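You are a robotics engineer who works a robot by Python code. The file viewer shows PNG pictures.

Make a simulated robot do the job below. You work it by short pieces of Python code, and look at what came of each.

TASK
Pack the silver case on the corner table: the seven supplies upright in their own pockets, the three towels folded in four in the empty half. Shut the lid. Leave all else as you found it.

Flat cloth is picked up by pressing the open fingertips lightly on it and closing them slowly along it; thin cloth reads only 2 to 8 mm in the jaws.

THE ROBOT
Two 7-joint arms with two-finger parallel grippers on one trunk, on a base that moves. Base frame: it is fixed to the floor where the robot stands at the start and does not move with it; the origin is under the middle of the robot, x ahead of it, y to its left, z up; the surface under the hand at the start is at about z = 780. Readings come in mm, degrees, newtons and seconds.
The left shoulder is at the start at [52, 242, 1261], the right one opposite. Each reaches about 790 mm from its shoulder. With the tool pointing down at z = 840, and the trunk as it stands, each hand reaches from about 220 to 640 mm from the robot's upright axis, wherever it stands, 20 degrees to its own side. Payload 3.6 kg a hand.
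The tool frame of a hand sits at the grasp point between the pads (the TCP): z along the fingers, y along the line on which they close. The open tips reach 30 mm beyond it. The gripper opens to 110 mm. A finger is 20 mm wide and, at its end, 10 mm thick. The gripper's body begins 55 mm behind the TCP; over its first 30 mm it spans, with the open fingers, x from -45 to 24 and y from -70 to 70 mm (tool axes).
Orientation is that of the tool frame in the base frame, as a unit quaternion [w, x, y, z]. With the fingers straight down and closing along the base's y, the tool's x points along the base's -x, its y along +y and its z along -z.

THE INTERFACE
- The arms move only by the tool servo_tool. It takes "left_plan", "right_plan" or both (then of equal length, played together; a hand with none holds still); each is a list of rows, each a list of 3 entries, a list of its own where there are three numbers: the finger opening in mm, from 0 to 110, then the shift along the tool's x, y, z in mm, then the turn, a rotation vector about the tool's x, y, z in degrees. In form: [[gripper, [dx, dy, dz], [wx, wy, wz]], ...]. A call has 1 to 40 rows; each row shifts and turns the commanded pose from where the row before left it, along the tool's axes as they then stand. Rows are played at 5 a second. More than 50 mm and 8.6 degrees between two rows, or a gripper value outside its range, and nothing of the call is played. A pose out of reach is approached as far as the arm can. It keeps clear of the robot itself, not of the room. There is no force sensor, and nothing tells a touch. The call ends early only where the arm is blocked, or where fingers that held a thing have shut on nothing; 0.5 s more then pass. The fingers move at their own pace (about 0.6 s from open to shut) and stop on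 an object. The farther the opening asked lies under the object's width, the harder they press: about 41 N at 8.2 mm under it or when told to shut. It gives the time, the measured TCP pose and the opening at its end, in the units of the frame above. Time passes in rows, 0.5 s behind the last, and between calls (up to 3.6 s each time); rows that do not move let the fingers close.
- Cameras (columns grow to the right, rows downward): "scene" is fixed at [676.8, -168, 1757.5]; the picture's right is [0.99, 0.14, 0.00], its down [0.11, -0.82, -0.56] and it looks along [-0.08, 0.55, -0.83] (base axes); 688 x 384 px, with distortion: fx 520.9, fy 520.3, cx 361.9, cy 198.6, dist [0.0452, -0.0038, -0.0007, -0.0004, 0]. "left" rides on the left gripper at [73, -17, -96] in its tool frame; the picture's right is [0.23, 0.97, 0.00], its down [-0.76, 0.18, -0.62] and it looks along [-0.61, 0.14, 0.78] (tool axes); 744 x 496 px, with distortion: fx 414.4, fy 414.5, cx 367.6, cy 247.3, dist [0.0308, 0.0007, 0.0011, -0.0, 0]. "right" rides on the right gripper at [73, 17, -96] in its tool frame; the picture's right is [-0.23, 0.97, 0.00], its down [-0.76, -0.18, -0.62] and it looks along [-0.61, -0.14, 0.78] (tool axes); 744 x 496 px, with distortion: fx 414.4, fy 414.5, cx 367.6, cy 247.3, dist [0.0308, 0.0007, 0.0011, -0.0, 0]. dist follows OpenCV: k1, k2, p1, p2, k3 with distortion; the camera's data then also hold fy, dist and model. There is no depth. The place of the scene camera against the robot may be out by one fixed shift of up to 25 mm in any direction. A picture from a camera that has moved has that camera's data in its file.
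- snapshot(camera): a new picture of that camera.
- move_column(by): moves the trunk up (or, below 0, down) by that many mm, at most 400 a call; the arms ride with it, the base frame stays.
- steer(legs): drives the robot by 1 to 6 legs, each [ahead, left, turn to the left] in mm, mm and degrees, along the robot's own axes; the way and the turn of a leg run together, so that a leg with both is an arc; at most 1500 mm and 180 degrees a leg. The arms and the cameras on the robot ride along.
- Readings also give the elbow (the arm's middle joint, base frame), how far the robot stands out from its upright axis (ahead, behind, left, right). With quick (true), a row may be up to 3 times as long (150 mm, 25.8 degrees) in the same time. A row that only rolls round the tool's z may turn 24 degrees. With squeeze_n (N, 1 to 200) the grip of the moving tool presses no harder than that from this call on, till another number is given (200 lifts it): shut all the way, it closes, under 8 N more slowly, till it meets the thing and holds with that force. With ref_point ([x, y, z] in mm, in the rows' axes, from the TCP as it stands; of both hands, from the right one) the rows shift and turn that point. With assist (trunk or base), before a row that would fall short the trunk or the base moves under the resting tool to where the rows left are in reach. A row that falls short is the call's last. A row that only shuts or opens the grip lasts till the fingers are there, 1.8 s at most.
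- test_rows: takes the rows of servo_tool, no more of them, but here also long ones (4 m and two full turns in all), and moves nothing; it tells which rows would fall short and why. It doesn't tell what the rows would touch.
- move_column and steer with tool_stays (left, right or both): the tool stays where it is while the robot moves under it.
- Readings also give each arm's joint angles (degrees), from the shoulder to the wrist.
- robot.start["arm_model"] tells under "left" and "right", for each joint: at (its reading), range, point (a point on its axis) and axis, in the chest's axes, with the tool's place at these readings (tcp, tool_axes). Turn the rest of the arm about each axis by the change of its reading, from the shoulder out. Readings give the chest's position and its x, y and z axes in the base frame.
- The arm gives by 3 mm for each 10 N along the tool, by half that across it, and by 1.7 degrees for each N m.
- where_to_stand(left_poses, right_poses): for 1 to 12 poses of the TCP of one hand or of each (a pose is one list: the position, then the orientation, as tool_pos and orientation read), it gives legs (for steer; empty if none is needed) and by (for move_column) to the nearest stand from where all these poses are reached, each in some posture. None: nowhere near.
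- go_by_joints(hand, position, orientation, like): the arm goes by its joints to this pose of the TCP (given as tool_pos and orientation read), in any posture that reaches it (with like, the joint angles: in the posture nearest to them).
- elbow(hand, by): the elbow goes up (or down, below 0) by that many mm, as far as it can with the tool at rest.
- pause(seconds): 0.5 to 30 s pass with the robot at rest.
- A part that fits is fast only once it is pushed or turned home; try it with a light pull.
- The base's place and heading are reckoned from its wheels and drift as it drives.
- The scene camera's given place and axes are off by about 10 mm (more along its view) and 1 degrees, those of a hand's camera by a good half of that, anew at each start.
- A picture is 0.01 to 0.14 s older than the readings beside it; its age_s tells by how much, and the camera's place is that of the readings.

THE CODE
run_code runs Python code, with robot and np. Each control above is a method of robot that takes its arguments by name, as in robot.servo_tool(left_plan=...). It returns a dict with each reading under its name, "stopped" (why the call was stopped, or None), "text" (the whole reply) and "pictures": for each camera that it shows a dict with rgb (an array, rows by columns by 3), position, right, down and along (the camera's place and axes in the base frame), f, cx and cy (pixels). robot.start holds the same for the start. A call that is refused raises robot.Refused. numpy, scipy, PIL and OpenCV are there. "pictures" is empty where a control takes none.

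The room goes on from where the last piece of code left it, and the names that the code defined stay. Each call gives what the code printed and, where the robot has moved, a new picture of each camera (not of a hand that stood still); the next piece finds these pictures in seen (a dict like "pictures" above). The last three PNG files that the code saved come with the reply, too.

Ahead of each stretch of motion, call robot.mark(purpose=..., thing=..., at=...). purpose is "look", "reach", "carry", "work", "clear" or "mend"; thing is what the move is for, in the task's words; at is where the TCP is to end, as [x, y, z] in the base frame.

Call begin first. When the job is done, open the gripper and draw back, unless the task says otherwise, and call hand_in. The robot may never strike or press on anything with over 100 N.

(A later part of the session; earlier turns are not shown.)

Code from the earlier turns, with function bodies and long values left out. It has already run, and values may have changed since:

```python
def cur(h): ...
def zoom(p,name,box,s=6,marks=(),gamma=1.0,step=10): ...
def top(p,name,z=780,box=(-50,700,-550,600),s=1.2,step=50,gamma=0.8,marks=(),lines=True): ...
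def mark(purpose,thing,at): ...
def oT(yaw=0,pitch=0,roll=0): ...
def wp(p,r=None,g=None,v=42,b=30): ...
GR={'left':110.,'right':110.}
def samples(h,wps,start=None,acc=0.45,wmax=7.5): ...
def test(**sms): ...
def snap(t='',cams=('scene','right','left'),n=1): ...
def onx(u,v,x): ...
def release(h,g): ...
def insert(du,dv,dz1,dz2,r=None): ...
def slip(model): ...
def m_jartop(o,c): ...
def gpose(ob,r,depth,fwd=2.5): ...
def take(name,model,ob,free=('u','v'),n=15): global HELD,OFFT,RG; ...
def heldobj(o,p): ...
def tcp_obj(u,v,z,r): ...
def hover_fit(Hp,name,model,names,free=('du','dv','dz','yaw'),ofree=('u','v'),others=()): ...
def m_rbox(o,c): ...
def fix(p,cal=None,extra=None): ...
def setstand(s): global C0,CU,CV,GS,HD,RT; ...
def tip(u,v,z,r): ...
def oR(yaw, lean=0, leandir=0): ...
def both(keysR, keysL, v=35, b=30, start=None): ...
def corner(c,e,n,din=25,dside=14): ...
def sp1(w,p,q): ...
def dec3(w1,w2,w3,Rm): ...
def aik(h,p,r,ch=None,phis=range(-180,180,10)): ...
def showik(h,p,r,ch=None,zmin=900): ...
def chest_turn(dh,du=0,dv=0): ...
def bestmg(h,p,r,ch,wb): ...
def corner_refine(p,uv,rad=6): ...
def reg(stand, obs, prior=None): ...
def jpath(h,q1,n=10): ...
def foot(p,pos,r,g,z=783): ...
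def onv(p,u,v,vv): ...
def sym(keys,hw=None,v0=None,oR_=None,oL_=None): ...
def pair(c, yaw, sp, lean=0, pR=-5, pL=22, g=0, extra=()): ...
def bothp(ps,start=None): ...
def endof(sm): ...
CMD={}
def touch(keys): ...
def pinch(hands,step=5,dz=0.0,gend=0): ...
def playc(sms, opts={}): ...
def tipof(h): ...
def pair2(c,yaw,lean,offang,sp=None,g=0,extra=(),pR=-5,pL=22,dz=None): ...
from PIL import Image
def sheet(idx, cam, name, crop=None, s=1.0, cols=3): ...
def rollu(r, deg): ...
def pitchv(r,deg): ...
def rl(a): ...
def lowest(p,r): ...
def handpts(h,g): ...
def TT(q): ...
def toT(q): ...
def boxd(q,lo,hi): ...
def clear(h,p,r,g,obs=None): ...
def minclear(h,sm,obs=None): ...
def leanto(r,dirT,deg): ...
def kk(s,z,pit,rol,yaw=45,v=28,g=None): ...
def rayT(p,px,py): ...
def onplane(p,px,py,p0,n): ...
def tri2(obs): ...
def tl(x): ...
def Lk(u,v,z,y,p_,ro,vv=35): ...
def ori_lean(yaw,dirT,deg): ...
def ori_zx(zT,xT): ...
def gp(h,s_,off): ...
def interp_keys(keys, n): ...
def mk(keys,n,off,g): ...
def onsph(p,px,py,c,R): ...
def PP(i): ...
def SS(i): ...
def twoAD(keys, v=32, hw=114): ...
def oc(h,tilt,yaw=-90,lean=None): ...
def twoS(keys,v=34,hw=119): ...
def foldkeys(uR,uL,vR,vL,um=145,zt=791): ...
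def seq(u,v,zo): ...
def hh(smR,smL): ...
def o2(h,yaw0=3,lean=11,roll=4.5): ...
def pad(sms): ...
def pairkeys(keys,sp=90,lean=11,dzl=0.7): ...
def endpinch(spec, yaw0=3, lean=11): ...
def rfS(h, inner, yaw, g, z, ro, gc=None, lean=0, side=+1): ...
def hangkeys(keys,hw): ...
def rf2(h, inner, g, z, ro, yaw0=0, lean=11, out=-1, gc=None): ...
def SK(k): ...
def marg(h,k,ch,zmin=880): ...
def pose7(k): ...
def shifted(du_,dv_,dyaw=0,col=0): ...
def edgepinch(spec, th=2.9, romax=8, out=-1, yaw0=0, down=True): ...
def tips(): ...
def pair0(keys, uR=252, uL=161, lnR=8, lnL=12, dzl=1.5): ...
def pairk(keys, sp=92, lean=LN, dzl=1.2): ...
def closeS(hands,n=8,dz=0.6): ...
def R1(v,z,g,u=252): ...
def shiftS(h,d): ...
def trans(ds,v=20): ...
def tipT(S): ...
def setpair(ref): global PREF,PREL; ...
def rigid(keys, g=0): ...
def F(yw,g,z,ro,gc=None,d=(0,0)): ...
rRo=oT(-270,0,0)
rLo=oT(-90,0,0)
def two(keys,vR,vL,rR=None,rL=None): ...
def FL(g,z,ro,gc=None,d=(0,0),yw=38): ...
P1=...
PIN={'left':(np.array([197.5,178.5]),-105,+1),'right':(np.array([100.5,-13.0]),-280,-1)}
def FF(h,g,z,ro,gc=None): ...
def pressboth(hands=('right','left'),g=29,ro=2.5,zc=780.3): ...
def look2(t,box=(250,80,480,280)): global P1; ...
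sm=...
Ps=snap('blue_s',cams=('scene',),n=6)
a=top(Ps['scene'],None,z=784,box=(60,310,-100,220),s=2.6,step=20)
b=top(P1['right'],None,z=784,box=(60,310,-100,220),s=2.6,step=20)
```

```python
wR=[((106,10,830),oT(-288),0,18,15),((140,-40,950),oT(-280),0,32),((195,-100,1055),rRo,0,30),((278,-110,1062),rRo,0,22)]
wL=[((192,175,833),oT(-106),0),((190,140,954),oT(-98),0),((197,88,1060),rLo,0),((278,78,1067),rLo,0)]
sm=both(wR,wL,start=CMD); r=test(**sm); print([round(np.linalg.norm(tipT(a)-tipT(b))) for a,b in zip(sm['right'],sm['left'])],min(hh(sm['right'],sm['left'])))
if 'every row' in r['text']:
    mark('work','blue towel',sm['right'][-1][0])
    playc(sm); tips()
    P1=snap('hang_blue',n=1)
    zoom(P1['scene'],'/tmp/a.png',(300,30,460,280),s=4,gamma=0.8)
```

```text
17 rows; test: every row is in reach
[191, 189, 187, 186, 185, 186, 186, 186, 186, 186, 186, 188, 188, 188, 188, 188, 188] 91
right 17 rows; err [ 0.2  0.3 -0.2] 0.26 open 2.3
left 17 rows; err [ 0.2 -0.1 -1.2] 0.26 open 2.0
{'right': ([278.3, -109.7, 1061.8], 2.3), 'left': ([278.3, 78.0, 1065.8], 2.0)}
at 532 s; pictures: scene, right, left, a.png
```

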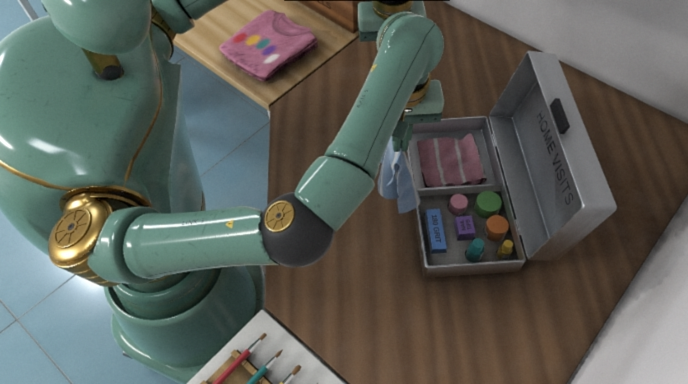

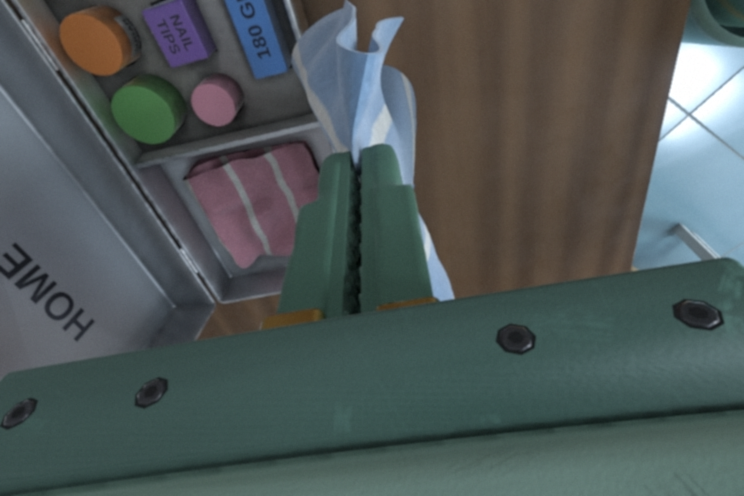

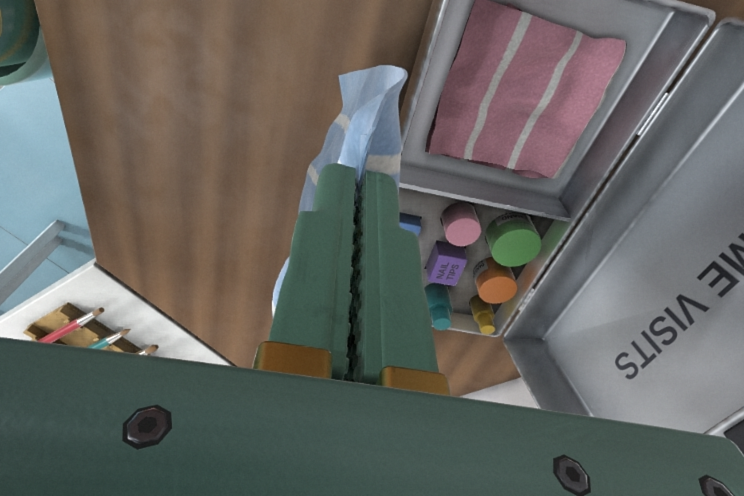

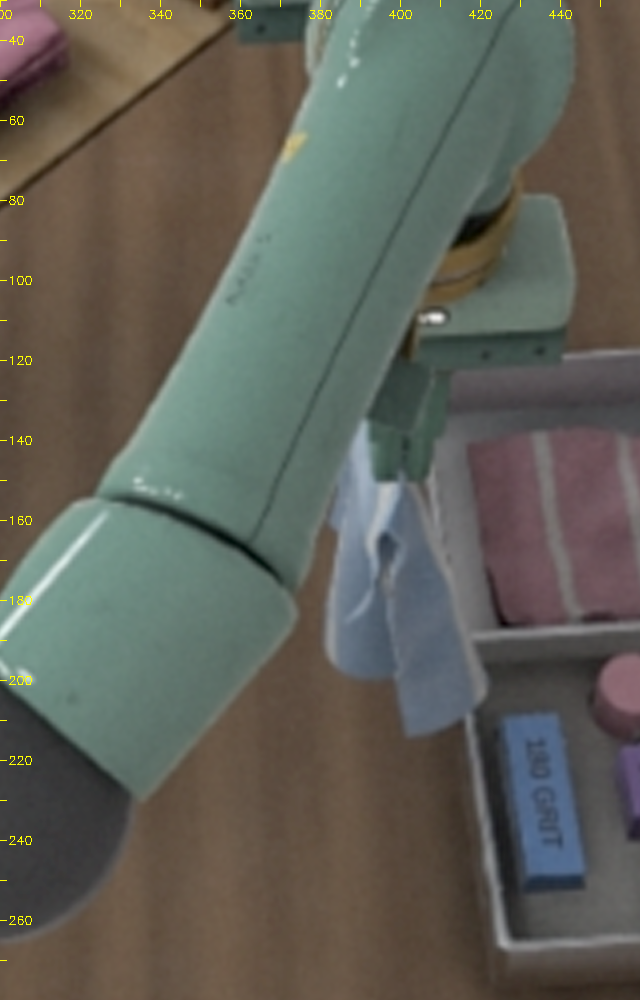

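```python
P1=snap('hang_blue',n=3)
zoom(P1['right'],'/tmp/a.png',(270,0,480,310),s=3.3,gamma=0.9); zoom(P1['left'],'/tmp/b.png',(250,40,460,330),s=3.5,gamma=0.9); zoom(P1['scene'],'/tmp/c.png',(370,125,435,225),s=10,gamma=0.9)
```

```text
at 535 s; pictures: a.png, b.png, c.png
```

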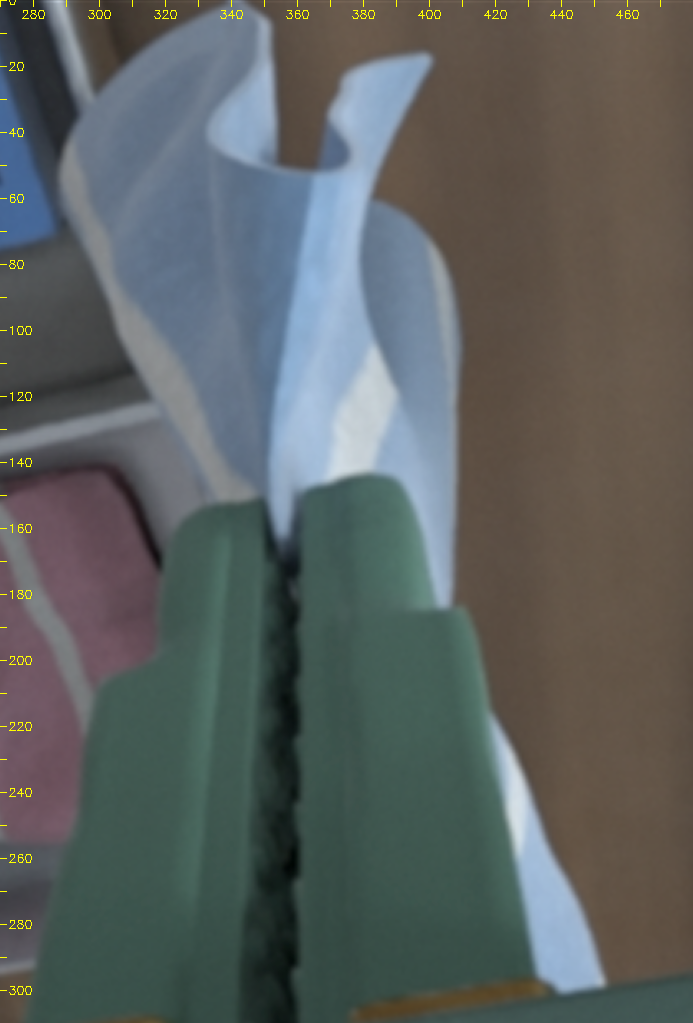

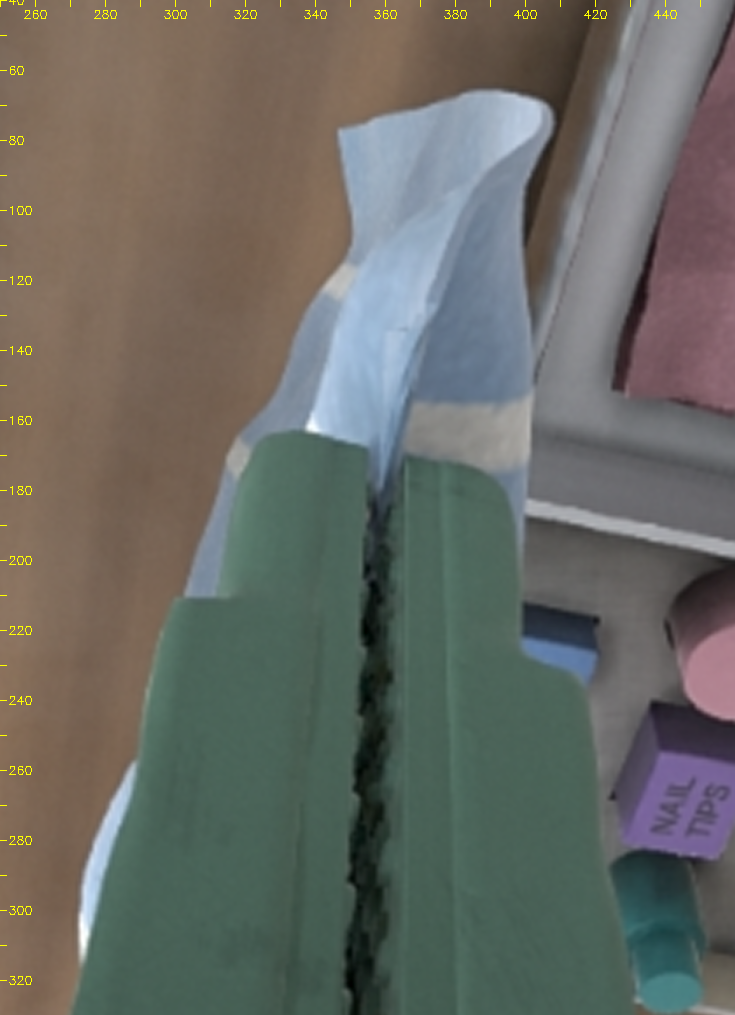

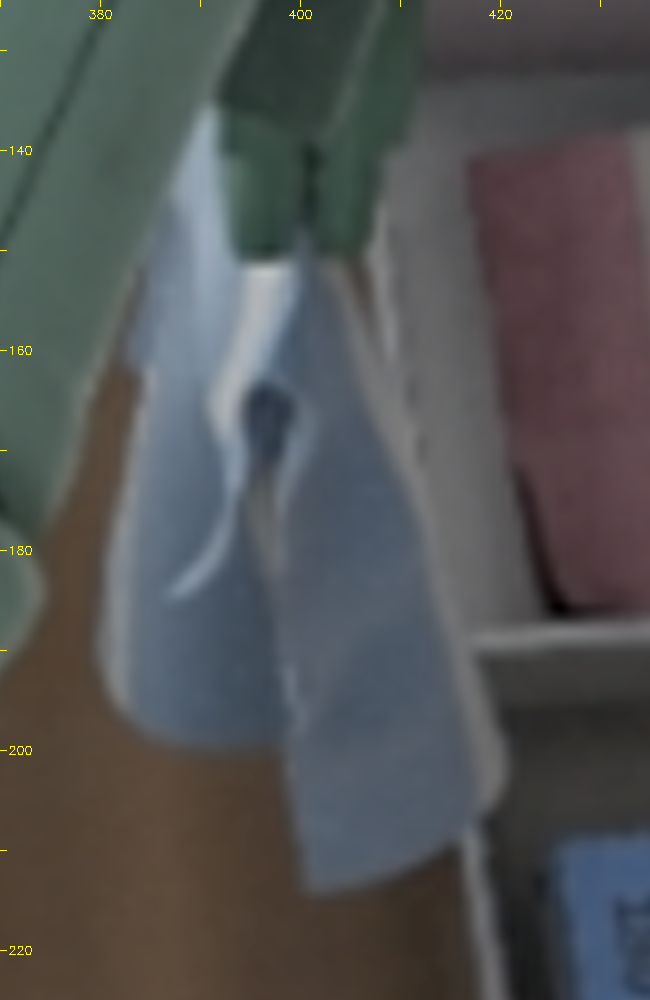

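```python
print(tri2([(P1['right'],401,17),(P1['scene'],387,185)]))
for v in (-170,-160,-150,-140,-130,-120): print(v,onv(P1['right'],401,17,v),onv(P1['scene'],387,185,v))
print(tri2([(P1['right'],350,6),(P1['scene'],401,214)]))
```

```text
(array([ 253.7, -141.2,  995.6]), [1.5, 1.5])
-170 [ 259.6 -170.  1144.7] [ 247.5 -170.  1039.5]
-160 [ 258.  -160.  1092.1] [ 249.1 -160.  1024.5]
-150 [ 256.4 -150.  1039.6] [ 250.8 -150.  1009.6]
-140 [ 254.8 -140.   987.1] [ 252.4 -140.   994.6]
-130 [ 253.2 -130.   934.6] [ 254.1 -130.   979.6]
-120 [ 251.6 -120.   882.1] [ 255.7 -120.   964.7]
(array([ 284.3, -133.3,  879.3]), [1.7, 1.7])
at 535 s; pictures: none, as the robot has not moved
```

```python
r1R=leanto(rRo,[1,0,0],8)
wR=[((255,-110,1025),rRo,0,26),((112,-110,882),rRo,0,30,8),((150,-108,848),rRo,0,18),((200,-104,798),r1R,0,14)]
wL=[((255,78,1029),rLo,0),((112,78,890),rLo,0),((150,78,868),rLo,0),((185,78,850),rLo,0)]
sm=both(wR,wL,start=CMD)
sR=sm['right']+[(tip(204,-104,798,r1R),r1R,14.),(tip(210,-104,802,r1R),r1R,29.)]
sR+=samples('right',[wp(tip(205,-108,848,rRo),rRo,29,v=20,b=20),wp(tip(125,-150,865,rRo),rRo,29,v=25)],start=sR[-1])
sm=pad({'right':sR,'left':sm['left']}); r=test(**sm); print(min(hh(sm['right'],sm['left'])))
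if 'every row' in r['text']:
    mark('mend','blue towel',sR[-1][0])
    playc(sm); tips()
    P1=snap('blue_laid3',n=2)
    top(P1['right'],'/tmp/a.png',z=784,box=(40,300,-220,60),s=3.3,step=20)
```

```text
28 rows; test: every row is in reach
92
right 28 rows; err [0.9 0.1 0.1] 0.17 open 29.6
left 28 rows; err [-0.2 -0.5 -0.7] 0.23 open 2.0
{'right': ([126.0, -149.9, 865.1], 29.6), 'left': ([184.7, 77.4, 849.3], 2.0)}
at 541 s; pictures: scene, right, left, a.png
```

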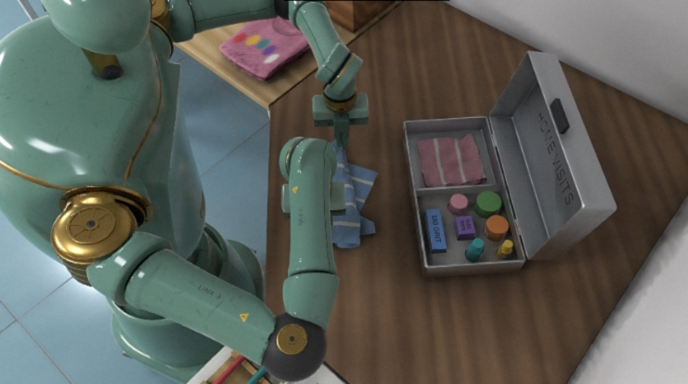

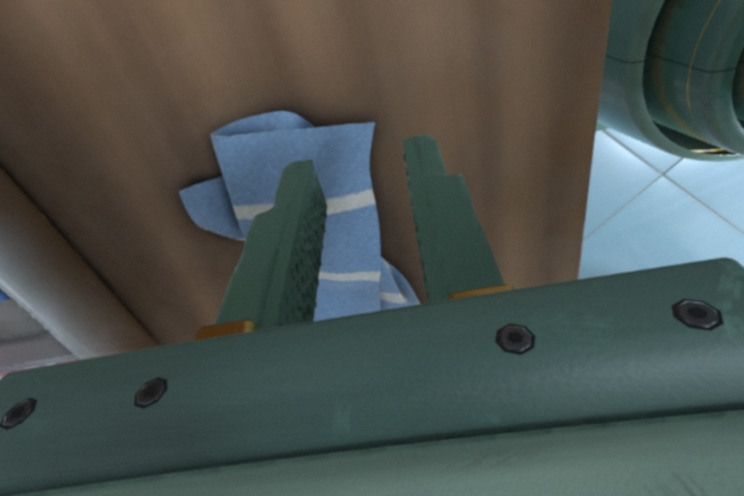

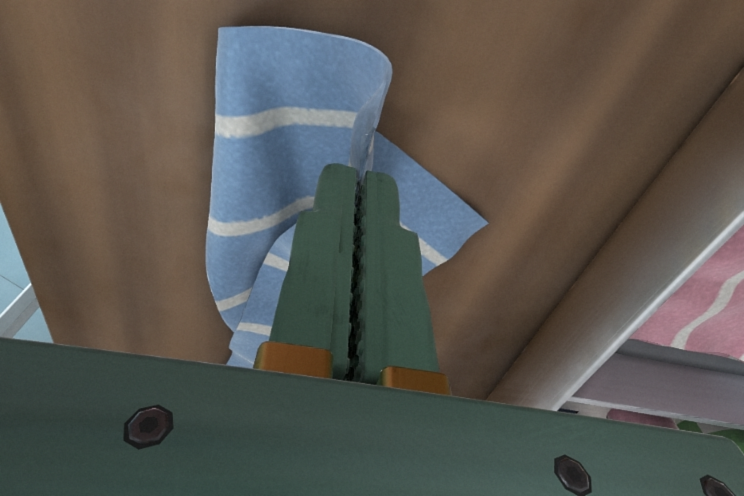

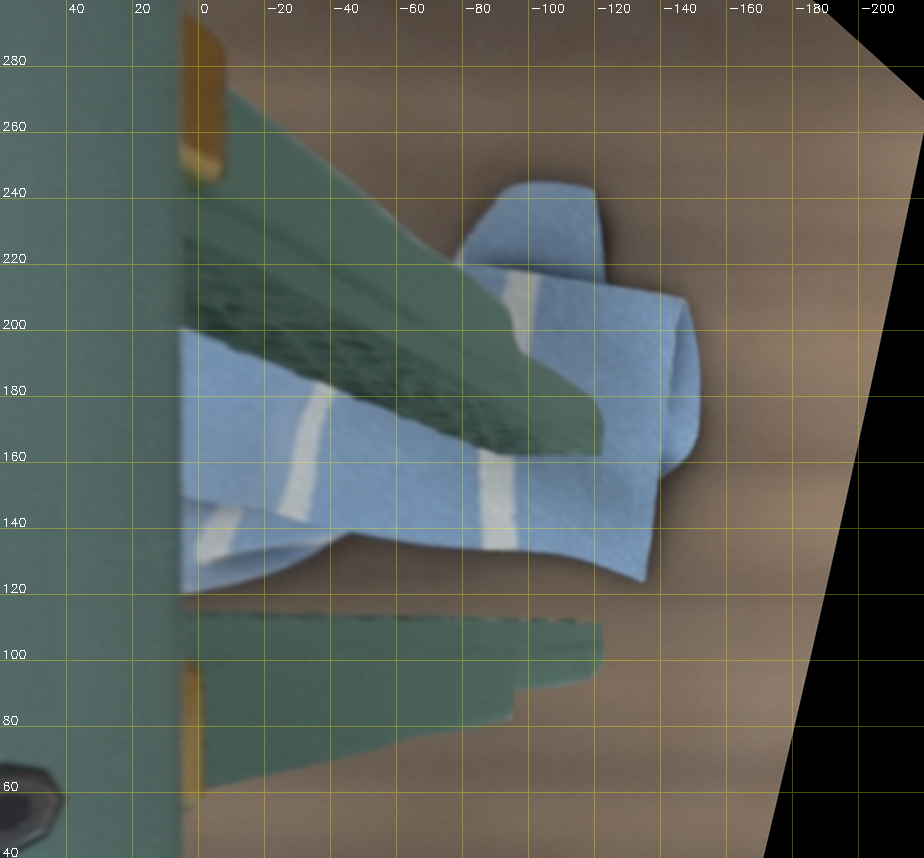

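```python
PIN['right']=(np.array([149.0,-121.0]),-280,-1)
sm=pressboth(('right',),zc=780.6); r=test(**sm)
mark('reach','blue towel',sm['right'][-1][0])
playc(sm); tips()
P1=snap('press_b3',cams=('right',),n=2); a=zoom(P1['right'],None,(250,80,480,280),s=2.8,gamma=0.75); Image.fromarray(a).save('/tmp/a.png')
```

```text
8 rows; test: every row is in reach
right 8 rows; err [0.5 0.4 2.9] 0.56 open 29.6
{'right': ([135.4, -117.9, 783.5], 29.6), 'left': ([184.4, 77.5, 849.1], 2.0)}
at 543 s; pictures: scene, right, a.png
```

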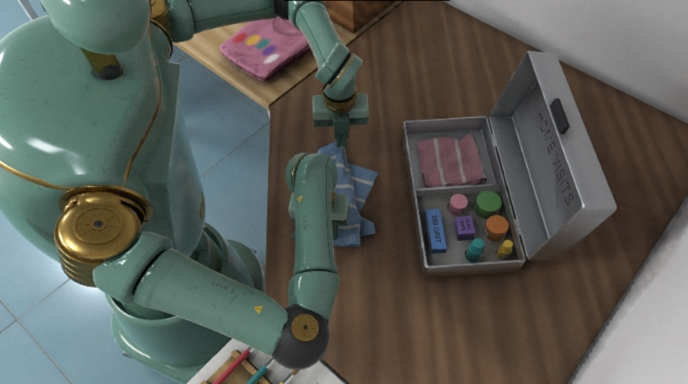

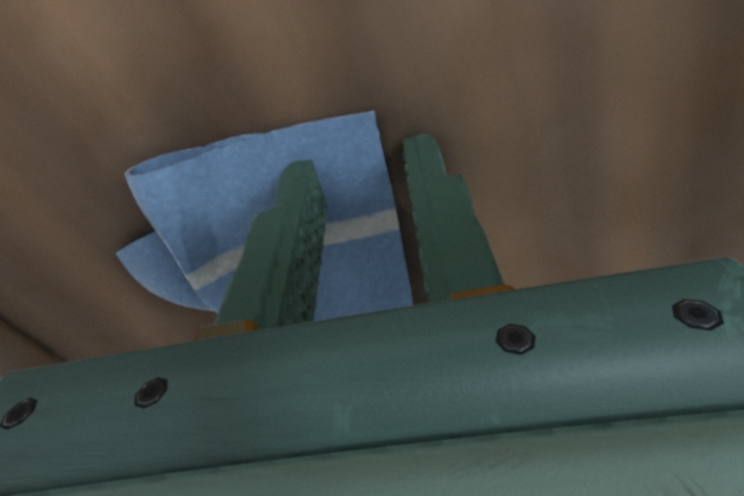

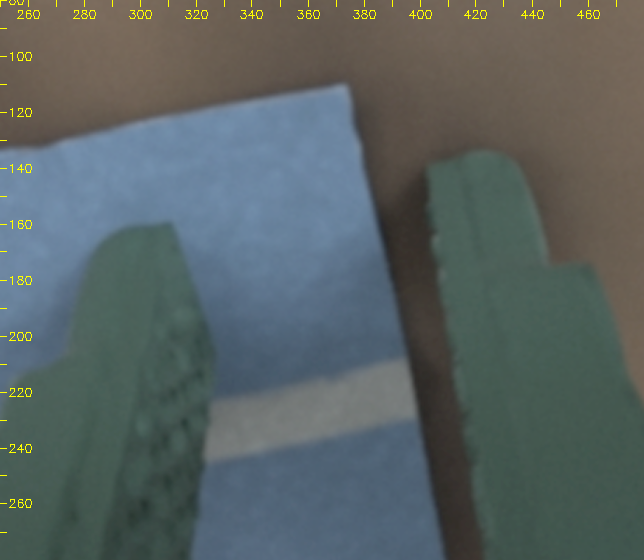

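```python
mark('work','blue towel',CMD['right'][0])
sm={'right':[FF('right',g,781.2,ro) for g,ro in((24,4.5),(20,5),(16,5.5),(12.5,5.5))]}
playc(sm); tips()
P1=snap('sweep_b3',cams=('right',),n=2); a=zoom(P1['right'],None,(250,80,480,280),s=3.5,gamma=0.75); Image.fromarray(a).save('/tmp/a.png')
```

```text
right 4 rows; err [-0.6  0.5  2.1] 0.46 open 12.5
{'right': ([142.4, -119.3, 783.4], 12.5), 'left': ([184.4, 77.5, 849.3], 2.0)}
at 544 s; pictures: scene, right, a.png
```

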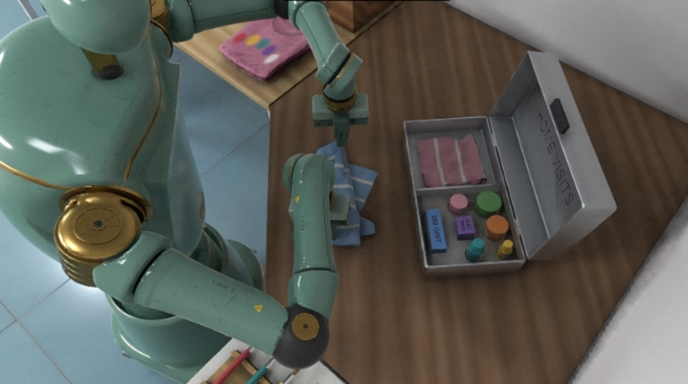

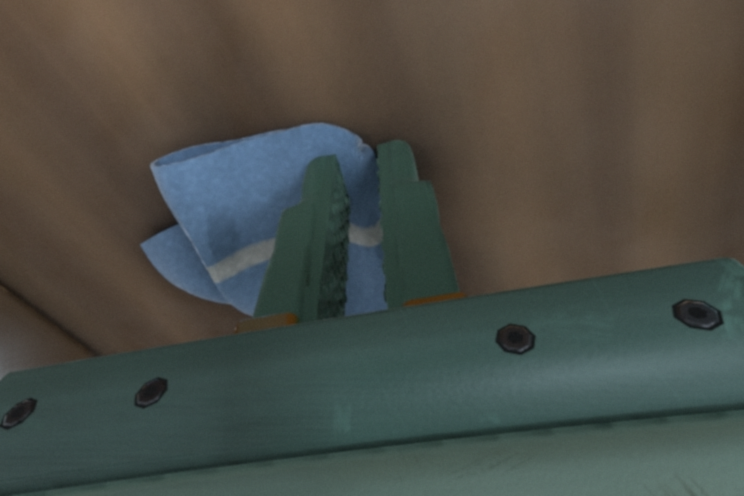

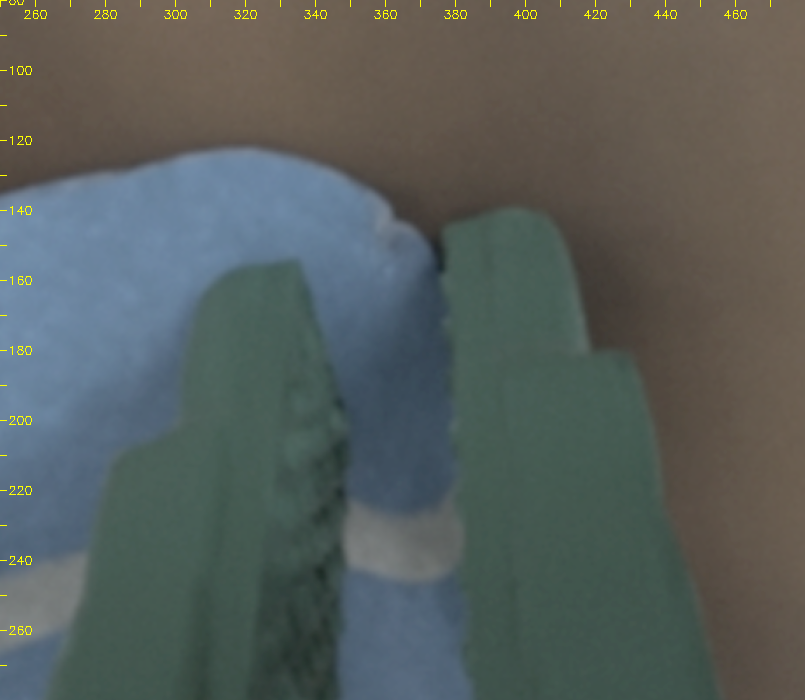

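```python
sL=samples('left',[wp(tip(160,38,948,rLo),rLo,0,v=25)],start=CMD['left'])
sm=pad({'right':[FF('right',19,781.3,5),FF('right',27,781.3,4)],'left':sL}); print(hh(sm['right'],sm['left']))
playc(sm); tips()
P1=snap('peel_b3',cams=('right',),n=2); a=zoom(P1['right'],None,(250,80,480,310),s=3.5,gamma=0.75); Image.fromarray(a).save('/tmp/a.png')
```

```text
[101, 93, 85, 77, 68, 64]
right 6 rows; err [1.2 0.3 1.9] 0.5 open 26.9
left 6 rows; err [-0.1 -0.5 -0.8] 0.35 open 2.0
{'right': ([137.2, -118.2, 783.2], 26.9), 'left': ([159.8, 37.4, 947.2], 2.0)}
at 546 s; pictures: scene, right, left, a.png
```

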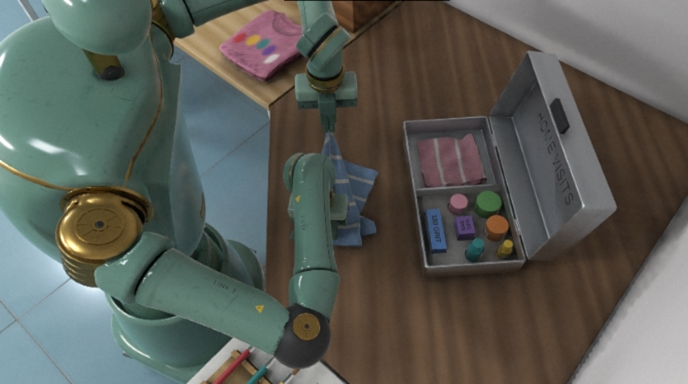

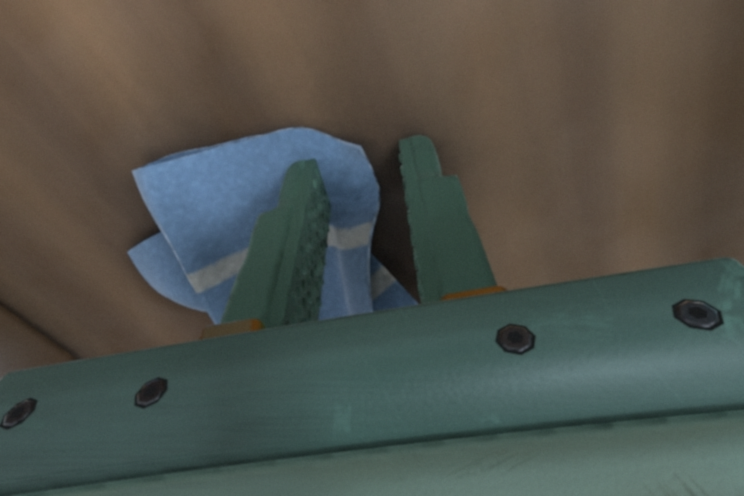

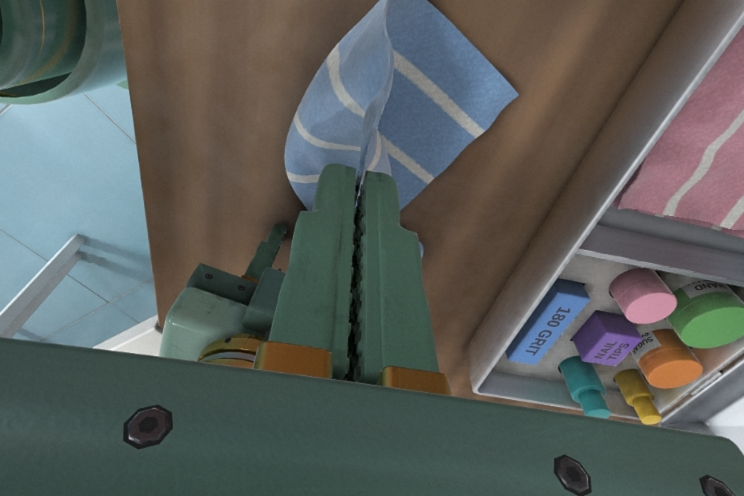

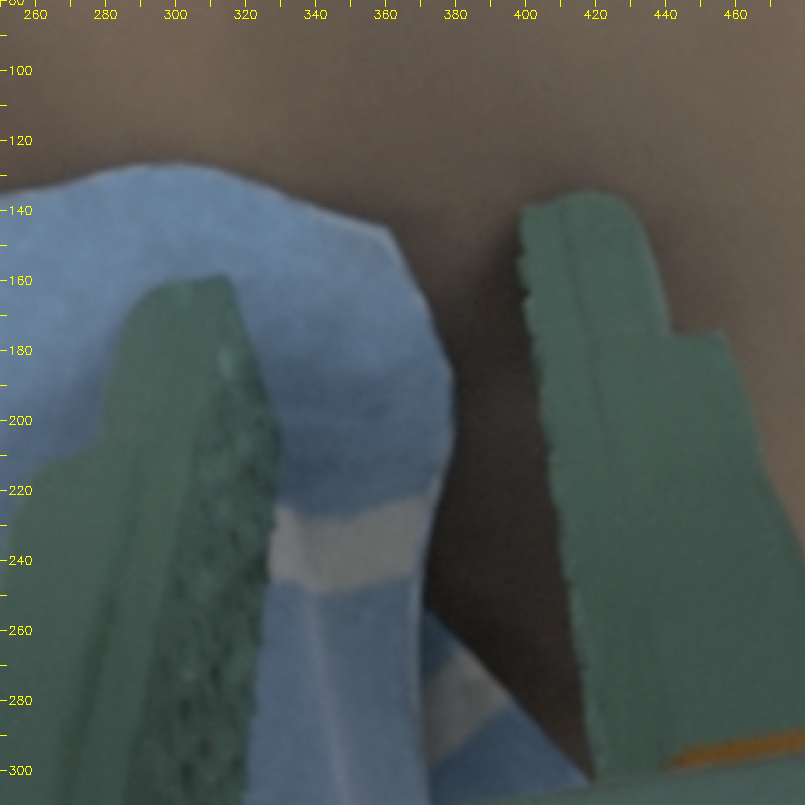

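```python
sm={'right':[FF('right',g,z,ro,gc) for g,z,ro,gc in((21,781.2,5,None),(16,781.2,5.5,None),(12,781.6,5,None),(7,782.4,3,0),(4,783.2,1,0),(4,783.6,0,0),(4,783.6,0,0))]}
playc(sm); tips()
P1=snap('shut_b3',cams=('right',),n=2); a=zoom(P1['right'],None,(250,80,480,310),s=3.5,gamma=0.75); Image.fromarray(a).save('/tmp/a.png')
```

```text
right 7 rows; err [-0.3  1.1  1.4] 0.34 open 2.0
{'right': ([146.8, -119.6, 785.0], 2.0), 'left': ([159.7, 37.5, 947.2], 2.0)}
at 547 s; pictures: scene, right, a.png
```

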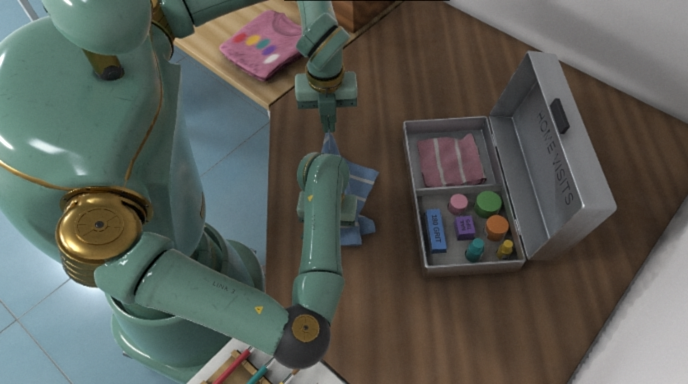

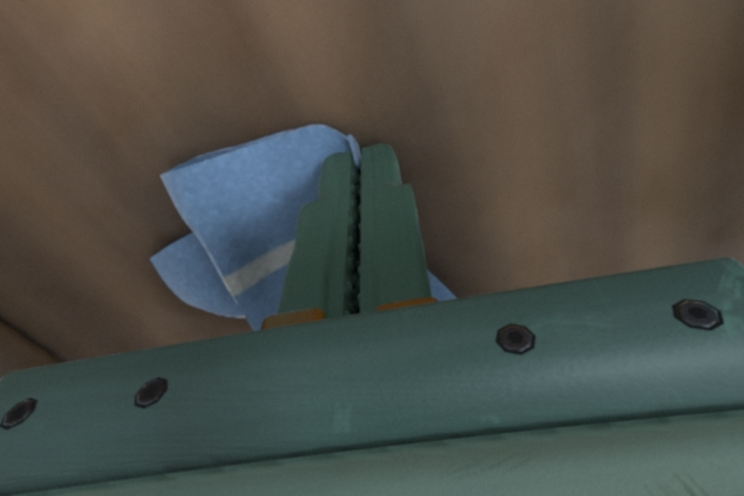

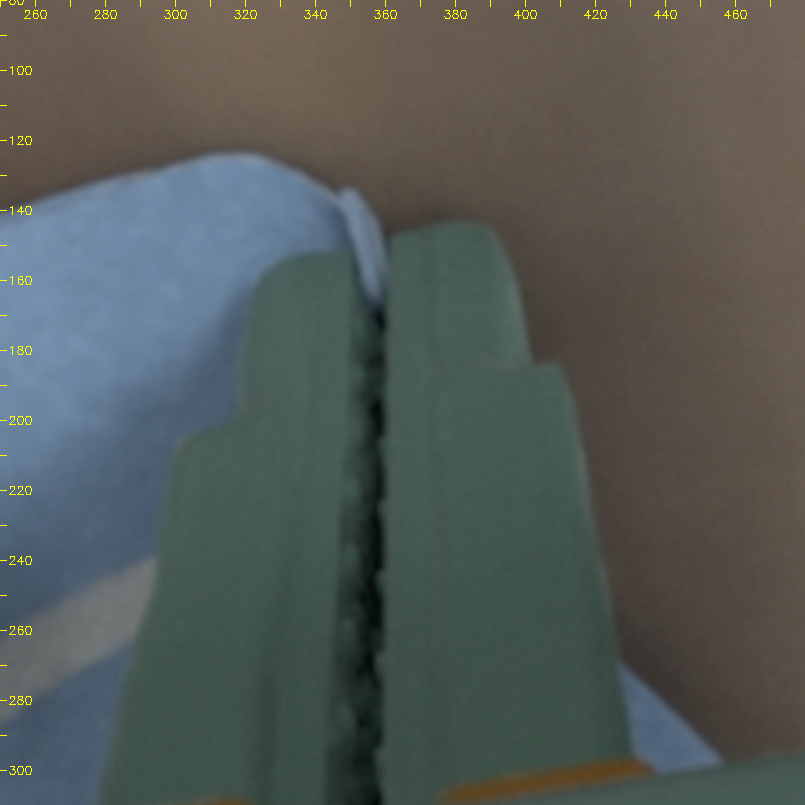

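```python
wR=[((148,-123,830),oT(-279),0,18,15),((160,-135,960),oT(-274),0,32),((200,-138,1056),rRo,0,30),((278,-138,1061),rRo,0,22)]
wL=[((162,45,958),rLo,0),((170,72,1005),rLo,0),((200,80,1061),rLo,0),((278,80,1066),rLo,0)]
sm=both(wR,wL,start=CMD); r=test(**sm); print([round(np.linalg.norm(tipT(a)-tipT(b))) for a,b in zip(sm['right'],sm['left'])],min(hh(sm['right'],sm['left'])))
if 'every row' in r['text']:
    mark('work','blue towel',sm['right'][-1][0])
    playc(sm); tips()
    P1=snap('hang_blue2',n=1)
    zoom(P1['scene'],'/tmp/a.png',(340,110,460,270),s=6,gamma=0.8)
```

```text
16 rows; test: every row is in reach
[226, 220, 214, 210, 207, 207, 208, 210, 213, 214, 216, 218, 218, 218, 218, 218] 71
right 16 rows; err [-0.2  0.7  0.4] 0.35 open 2.0
left 16 rows; err [ 0.2 -1.1 -0.9] 0.28 open 2.0
{'right': ([277.9, -137.2, 1061.4], 2.0), 'left': ([278.1, 78.9, 1065.1], 2.0)}
at 552 s; pictures: scene, right, left, a.png
```

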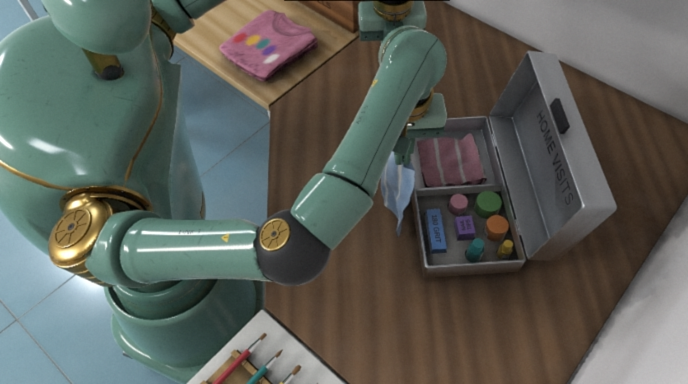

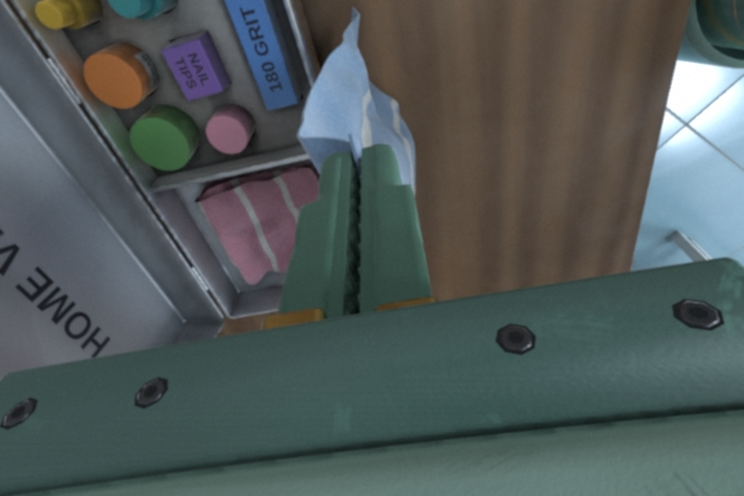

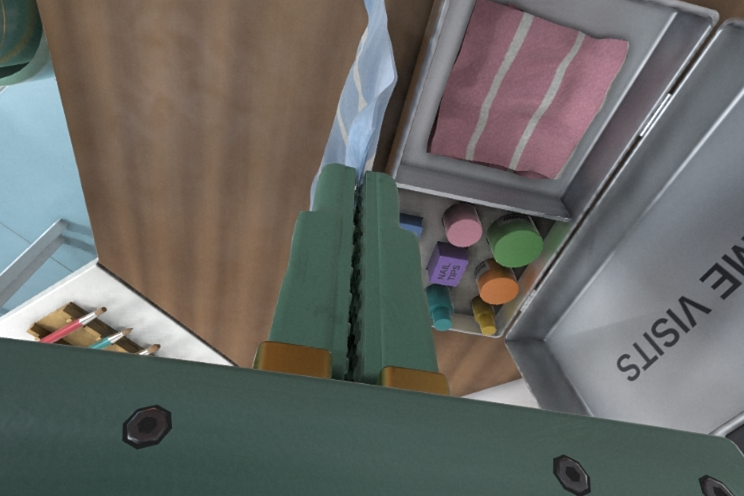

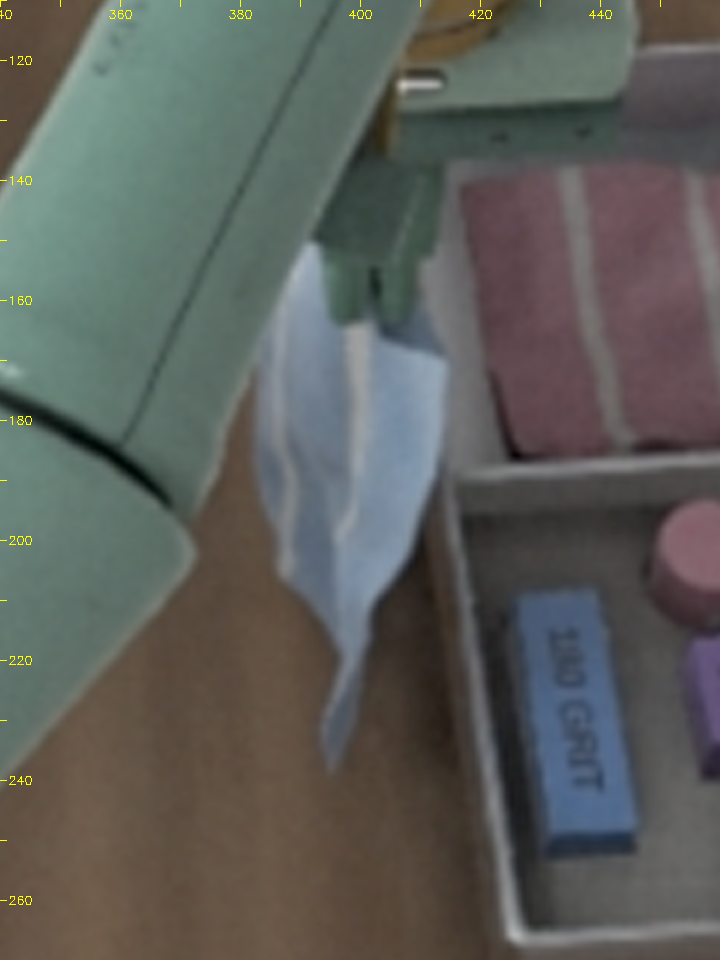

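```python
wR,wL=two([(272,1042,0,20),(240,1015,0,26),(74,850,0,34)],-138,82)
wL=[((k[0][0],k[0][1],k[0][2]+4),)+k[1:] for k in wL]
sm=both(wR,wL,start=CMD)
r=test(**sm)
def tops(P,box=(0,340,-220,150),z=782):
    for c,n in (('scene','a'),('left','b'),('right','c')): top(P[c],f'/tmp/{n}.png',z=z,box=box,s=2.2,step=20)
if 'every row' in r['text']:
    playc(sm)
    P1=snap('laid_blue',n=2); tops(P1)
```

```text
12 rows; test: every row is in reach
right 12 rows; err [ 1.5  0.2 -0.2] 0.41 open 2.0
left 12 rows; err [ 0.3 -1.2 -0.1] 0.12 open 2.0
at 557 s; pictures: scene, right, left, a.png, b.png, c.png
```

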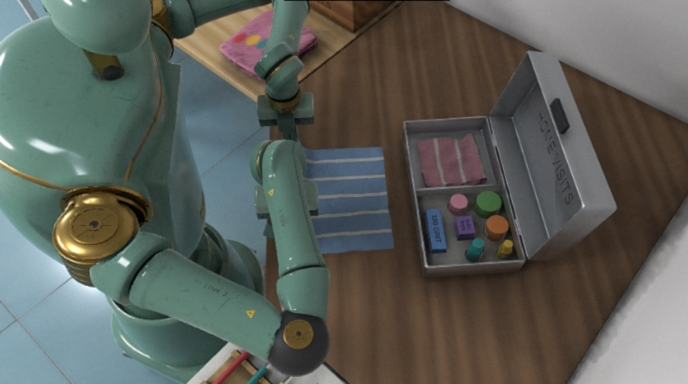

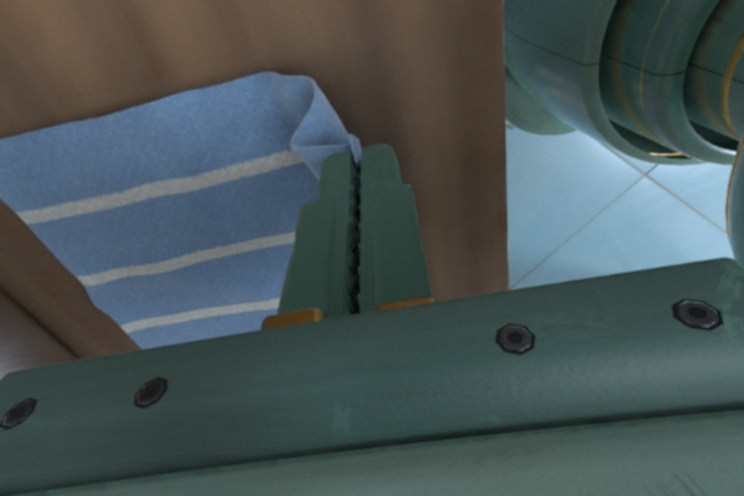

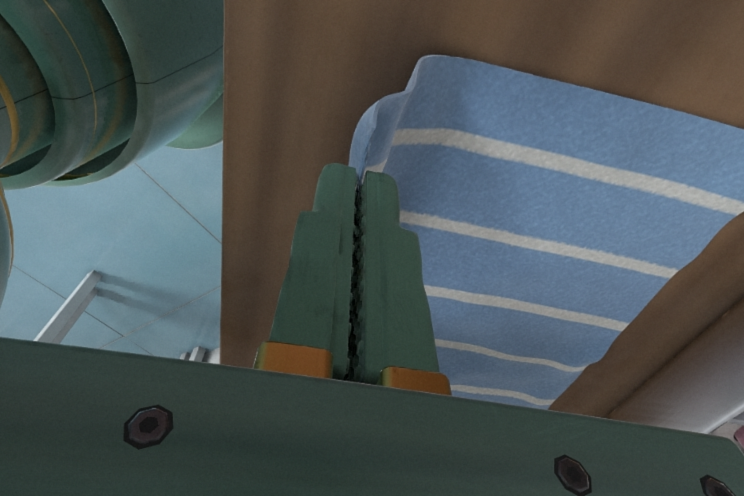

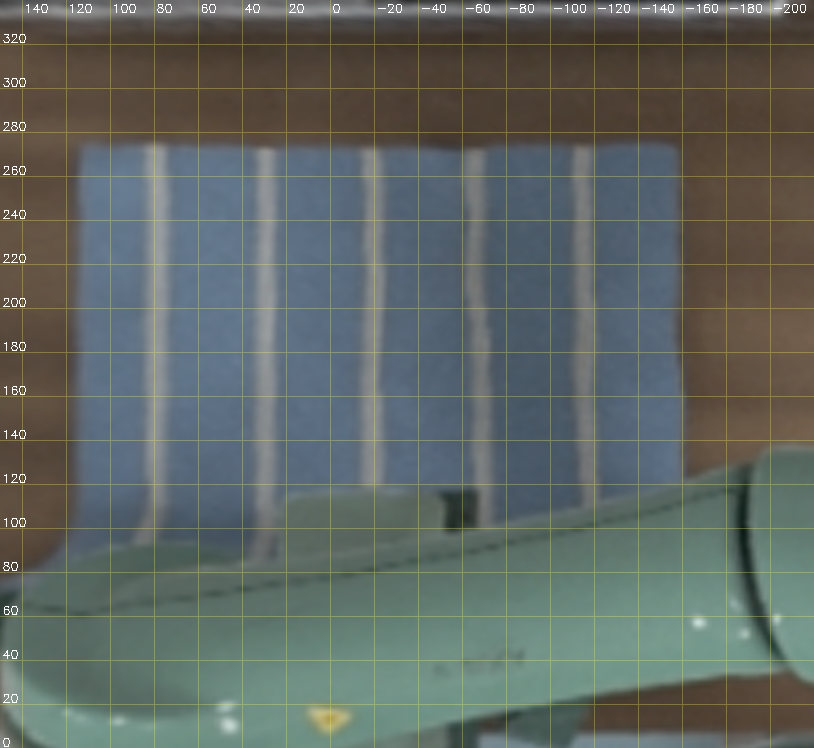

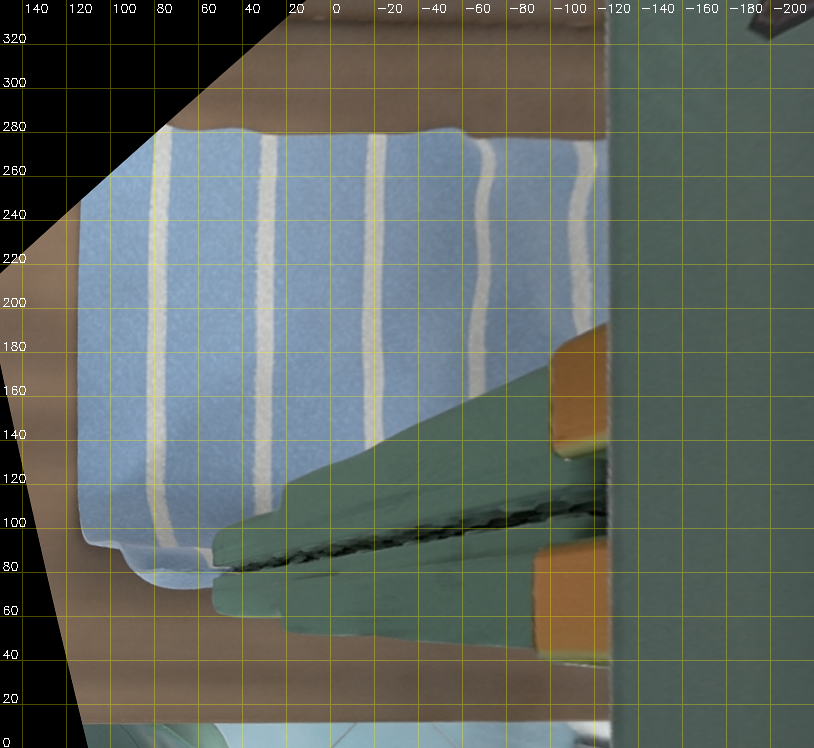

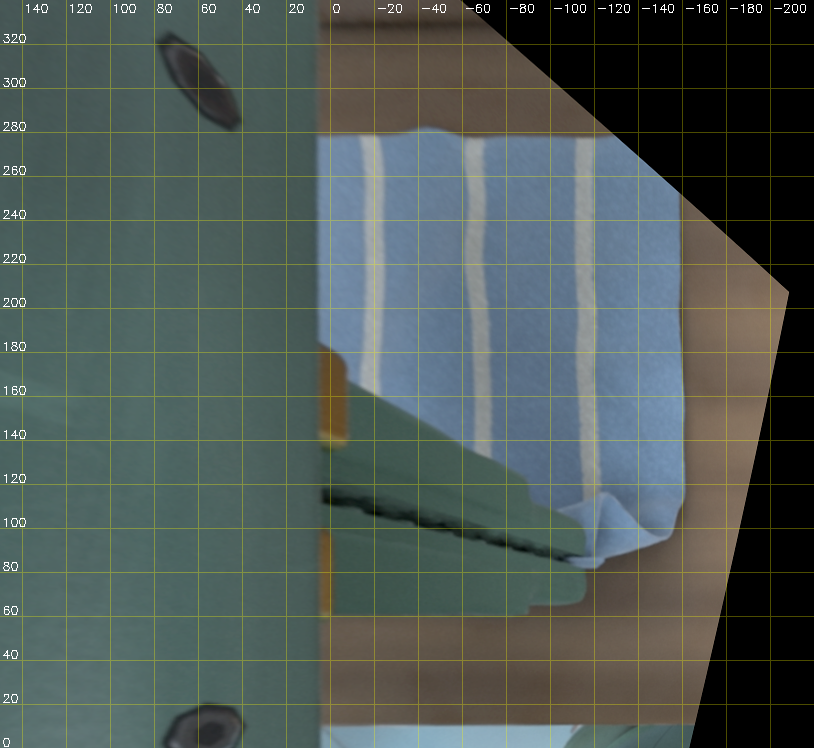

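```python
r1R=leanto(rRo,[1,0,0],6); r1L=leanto(rLo,[1,0,0],6)
wR=[((150,-139,874),rRo,0,32),((237,-140,825),rRo,0,28),((255,-140,793),r1R,0,12)]
wL=[((152,83,877),rLo,0,32),((241,84,826),rLo,0,28),((259,84,793.7),r1L,0,12)]
sm=both(wR,wL,start=CMD)
r=test(**sm); print(minclear('right',sm['right']),minclear('left',sm['left']))
if 'every row' in r['text']:
    mark('work','blue towel',sm['right'][-1][0])
    playc(sm)
    P1=snap('fold1_blue',n=2)
    top(P1['left'],'/tmp/b.png',z=783,box=(120,330,-40,150),s=4,step=10); top(P1['right'],'/tmp/c.png',z=783,box=(120,330,-190,0),s=4,step=10)
```

```text
12 rows; test: every row is in reach
{'front': (41, 11), 'left': (240, 11), 'back': (191, 11), 'div': (69, 11), 'sup': (40, 11), 'tall': (74, 11), 'lid': (198, 11), 'table': (10, 11)} {'front': (42, 11), 'left': (53, 11), 'back': (187, 11), 'div': (93, 11), 'sup': (98, 11), 'tall': (216, 11), 'lid': (194, 11), 'table': (11, 11)}
right 12 rows; err [ 1.3  1.  -0.6] 0.41 open 2.0
left 12 rows; err [-1.3 -2.3 -0.7] 0.23 open 2.0
at 560 s; pictures: scene, right, left, b.png, c.png
```

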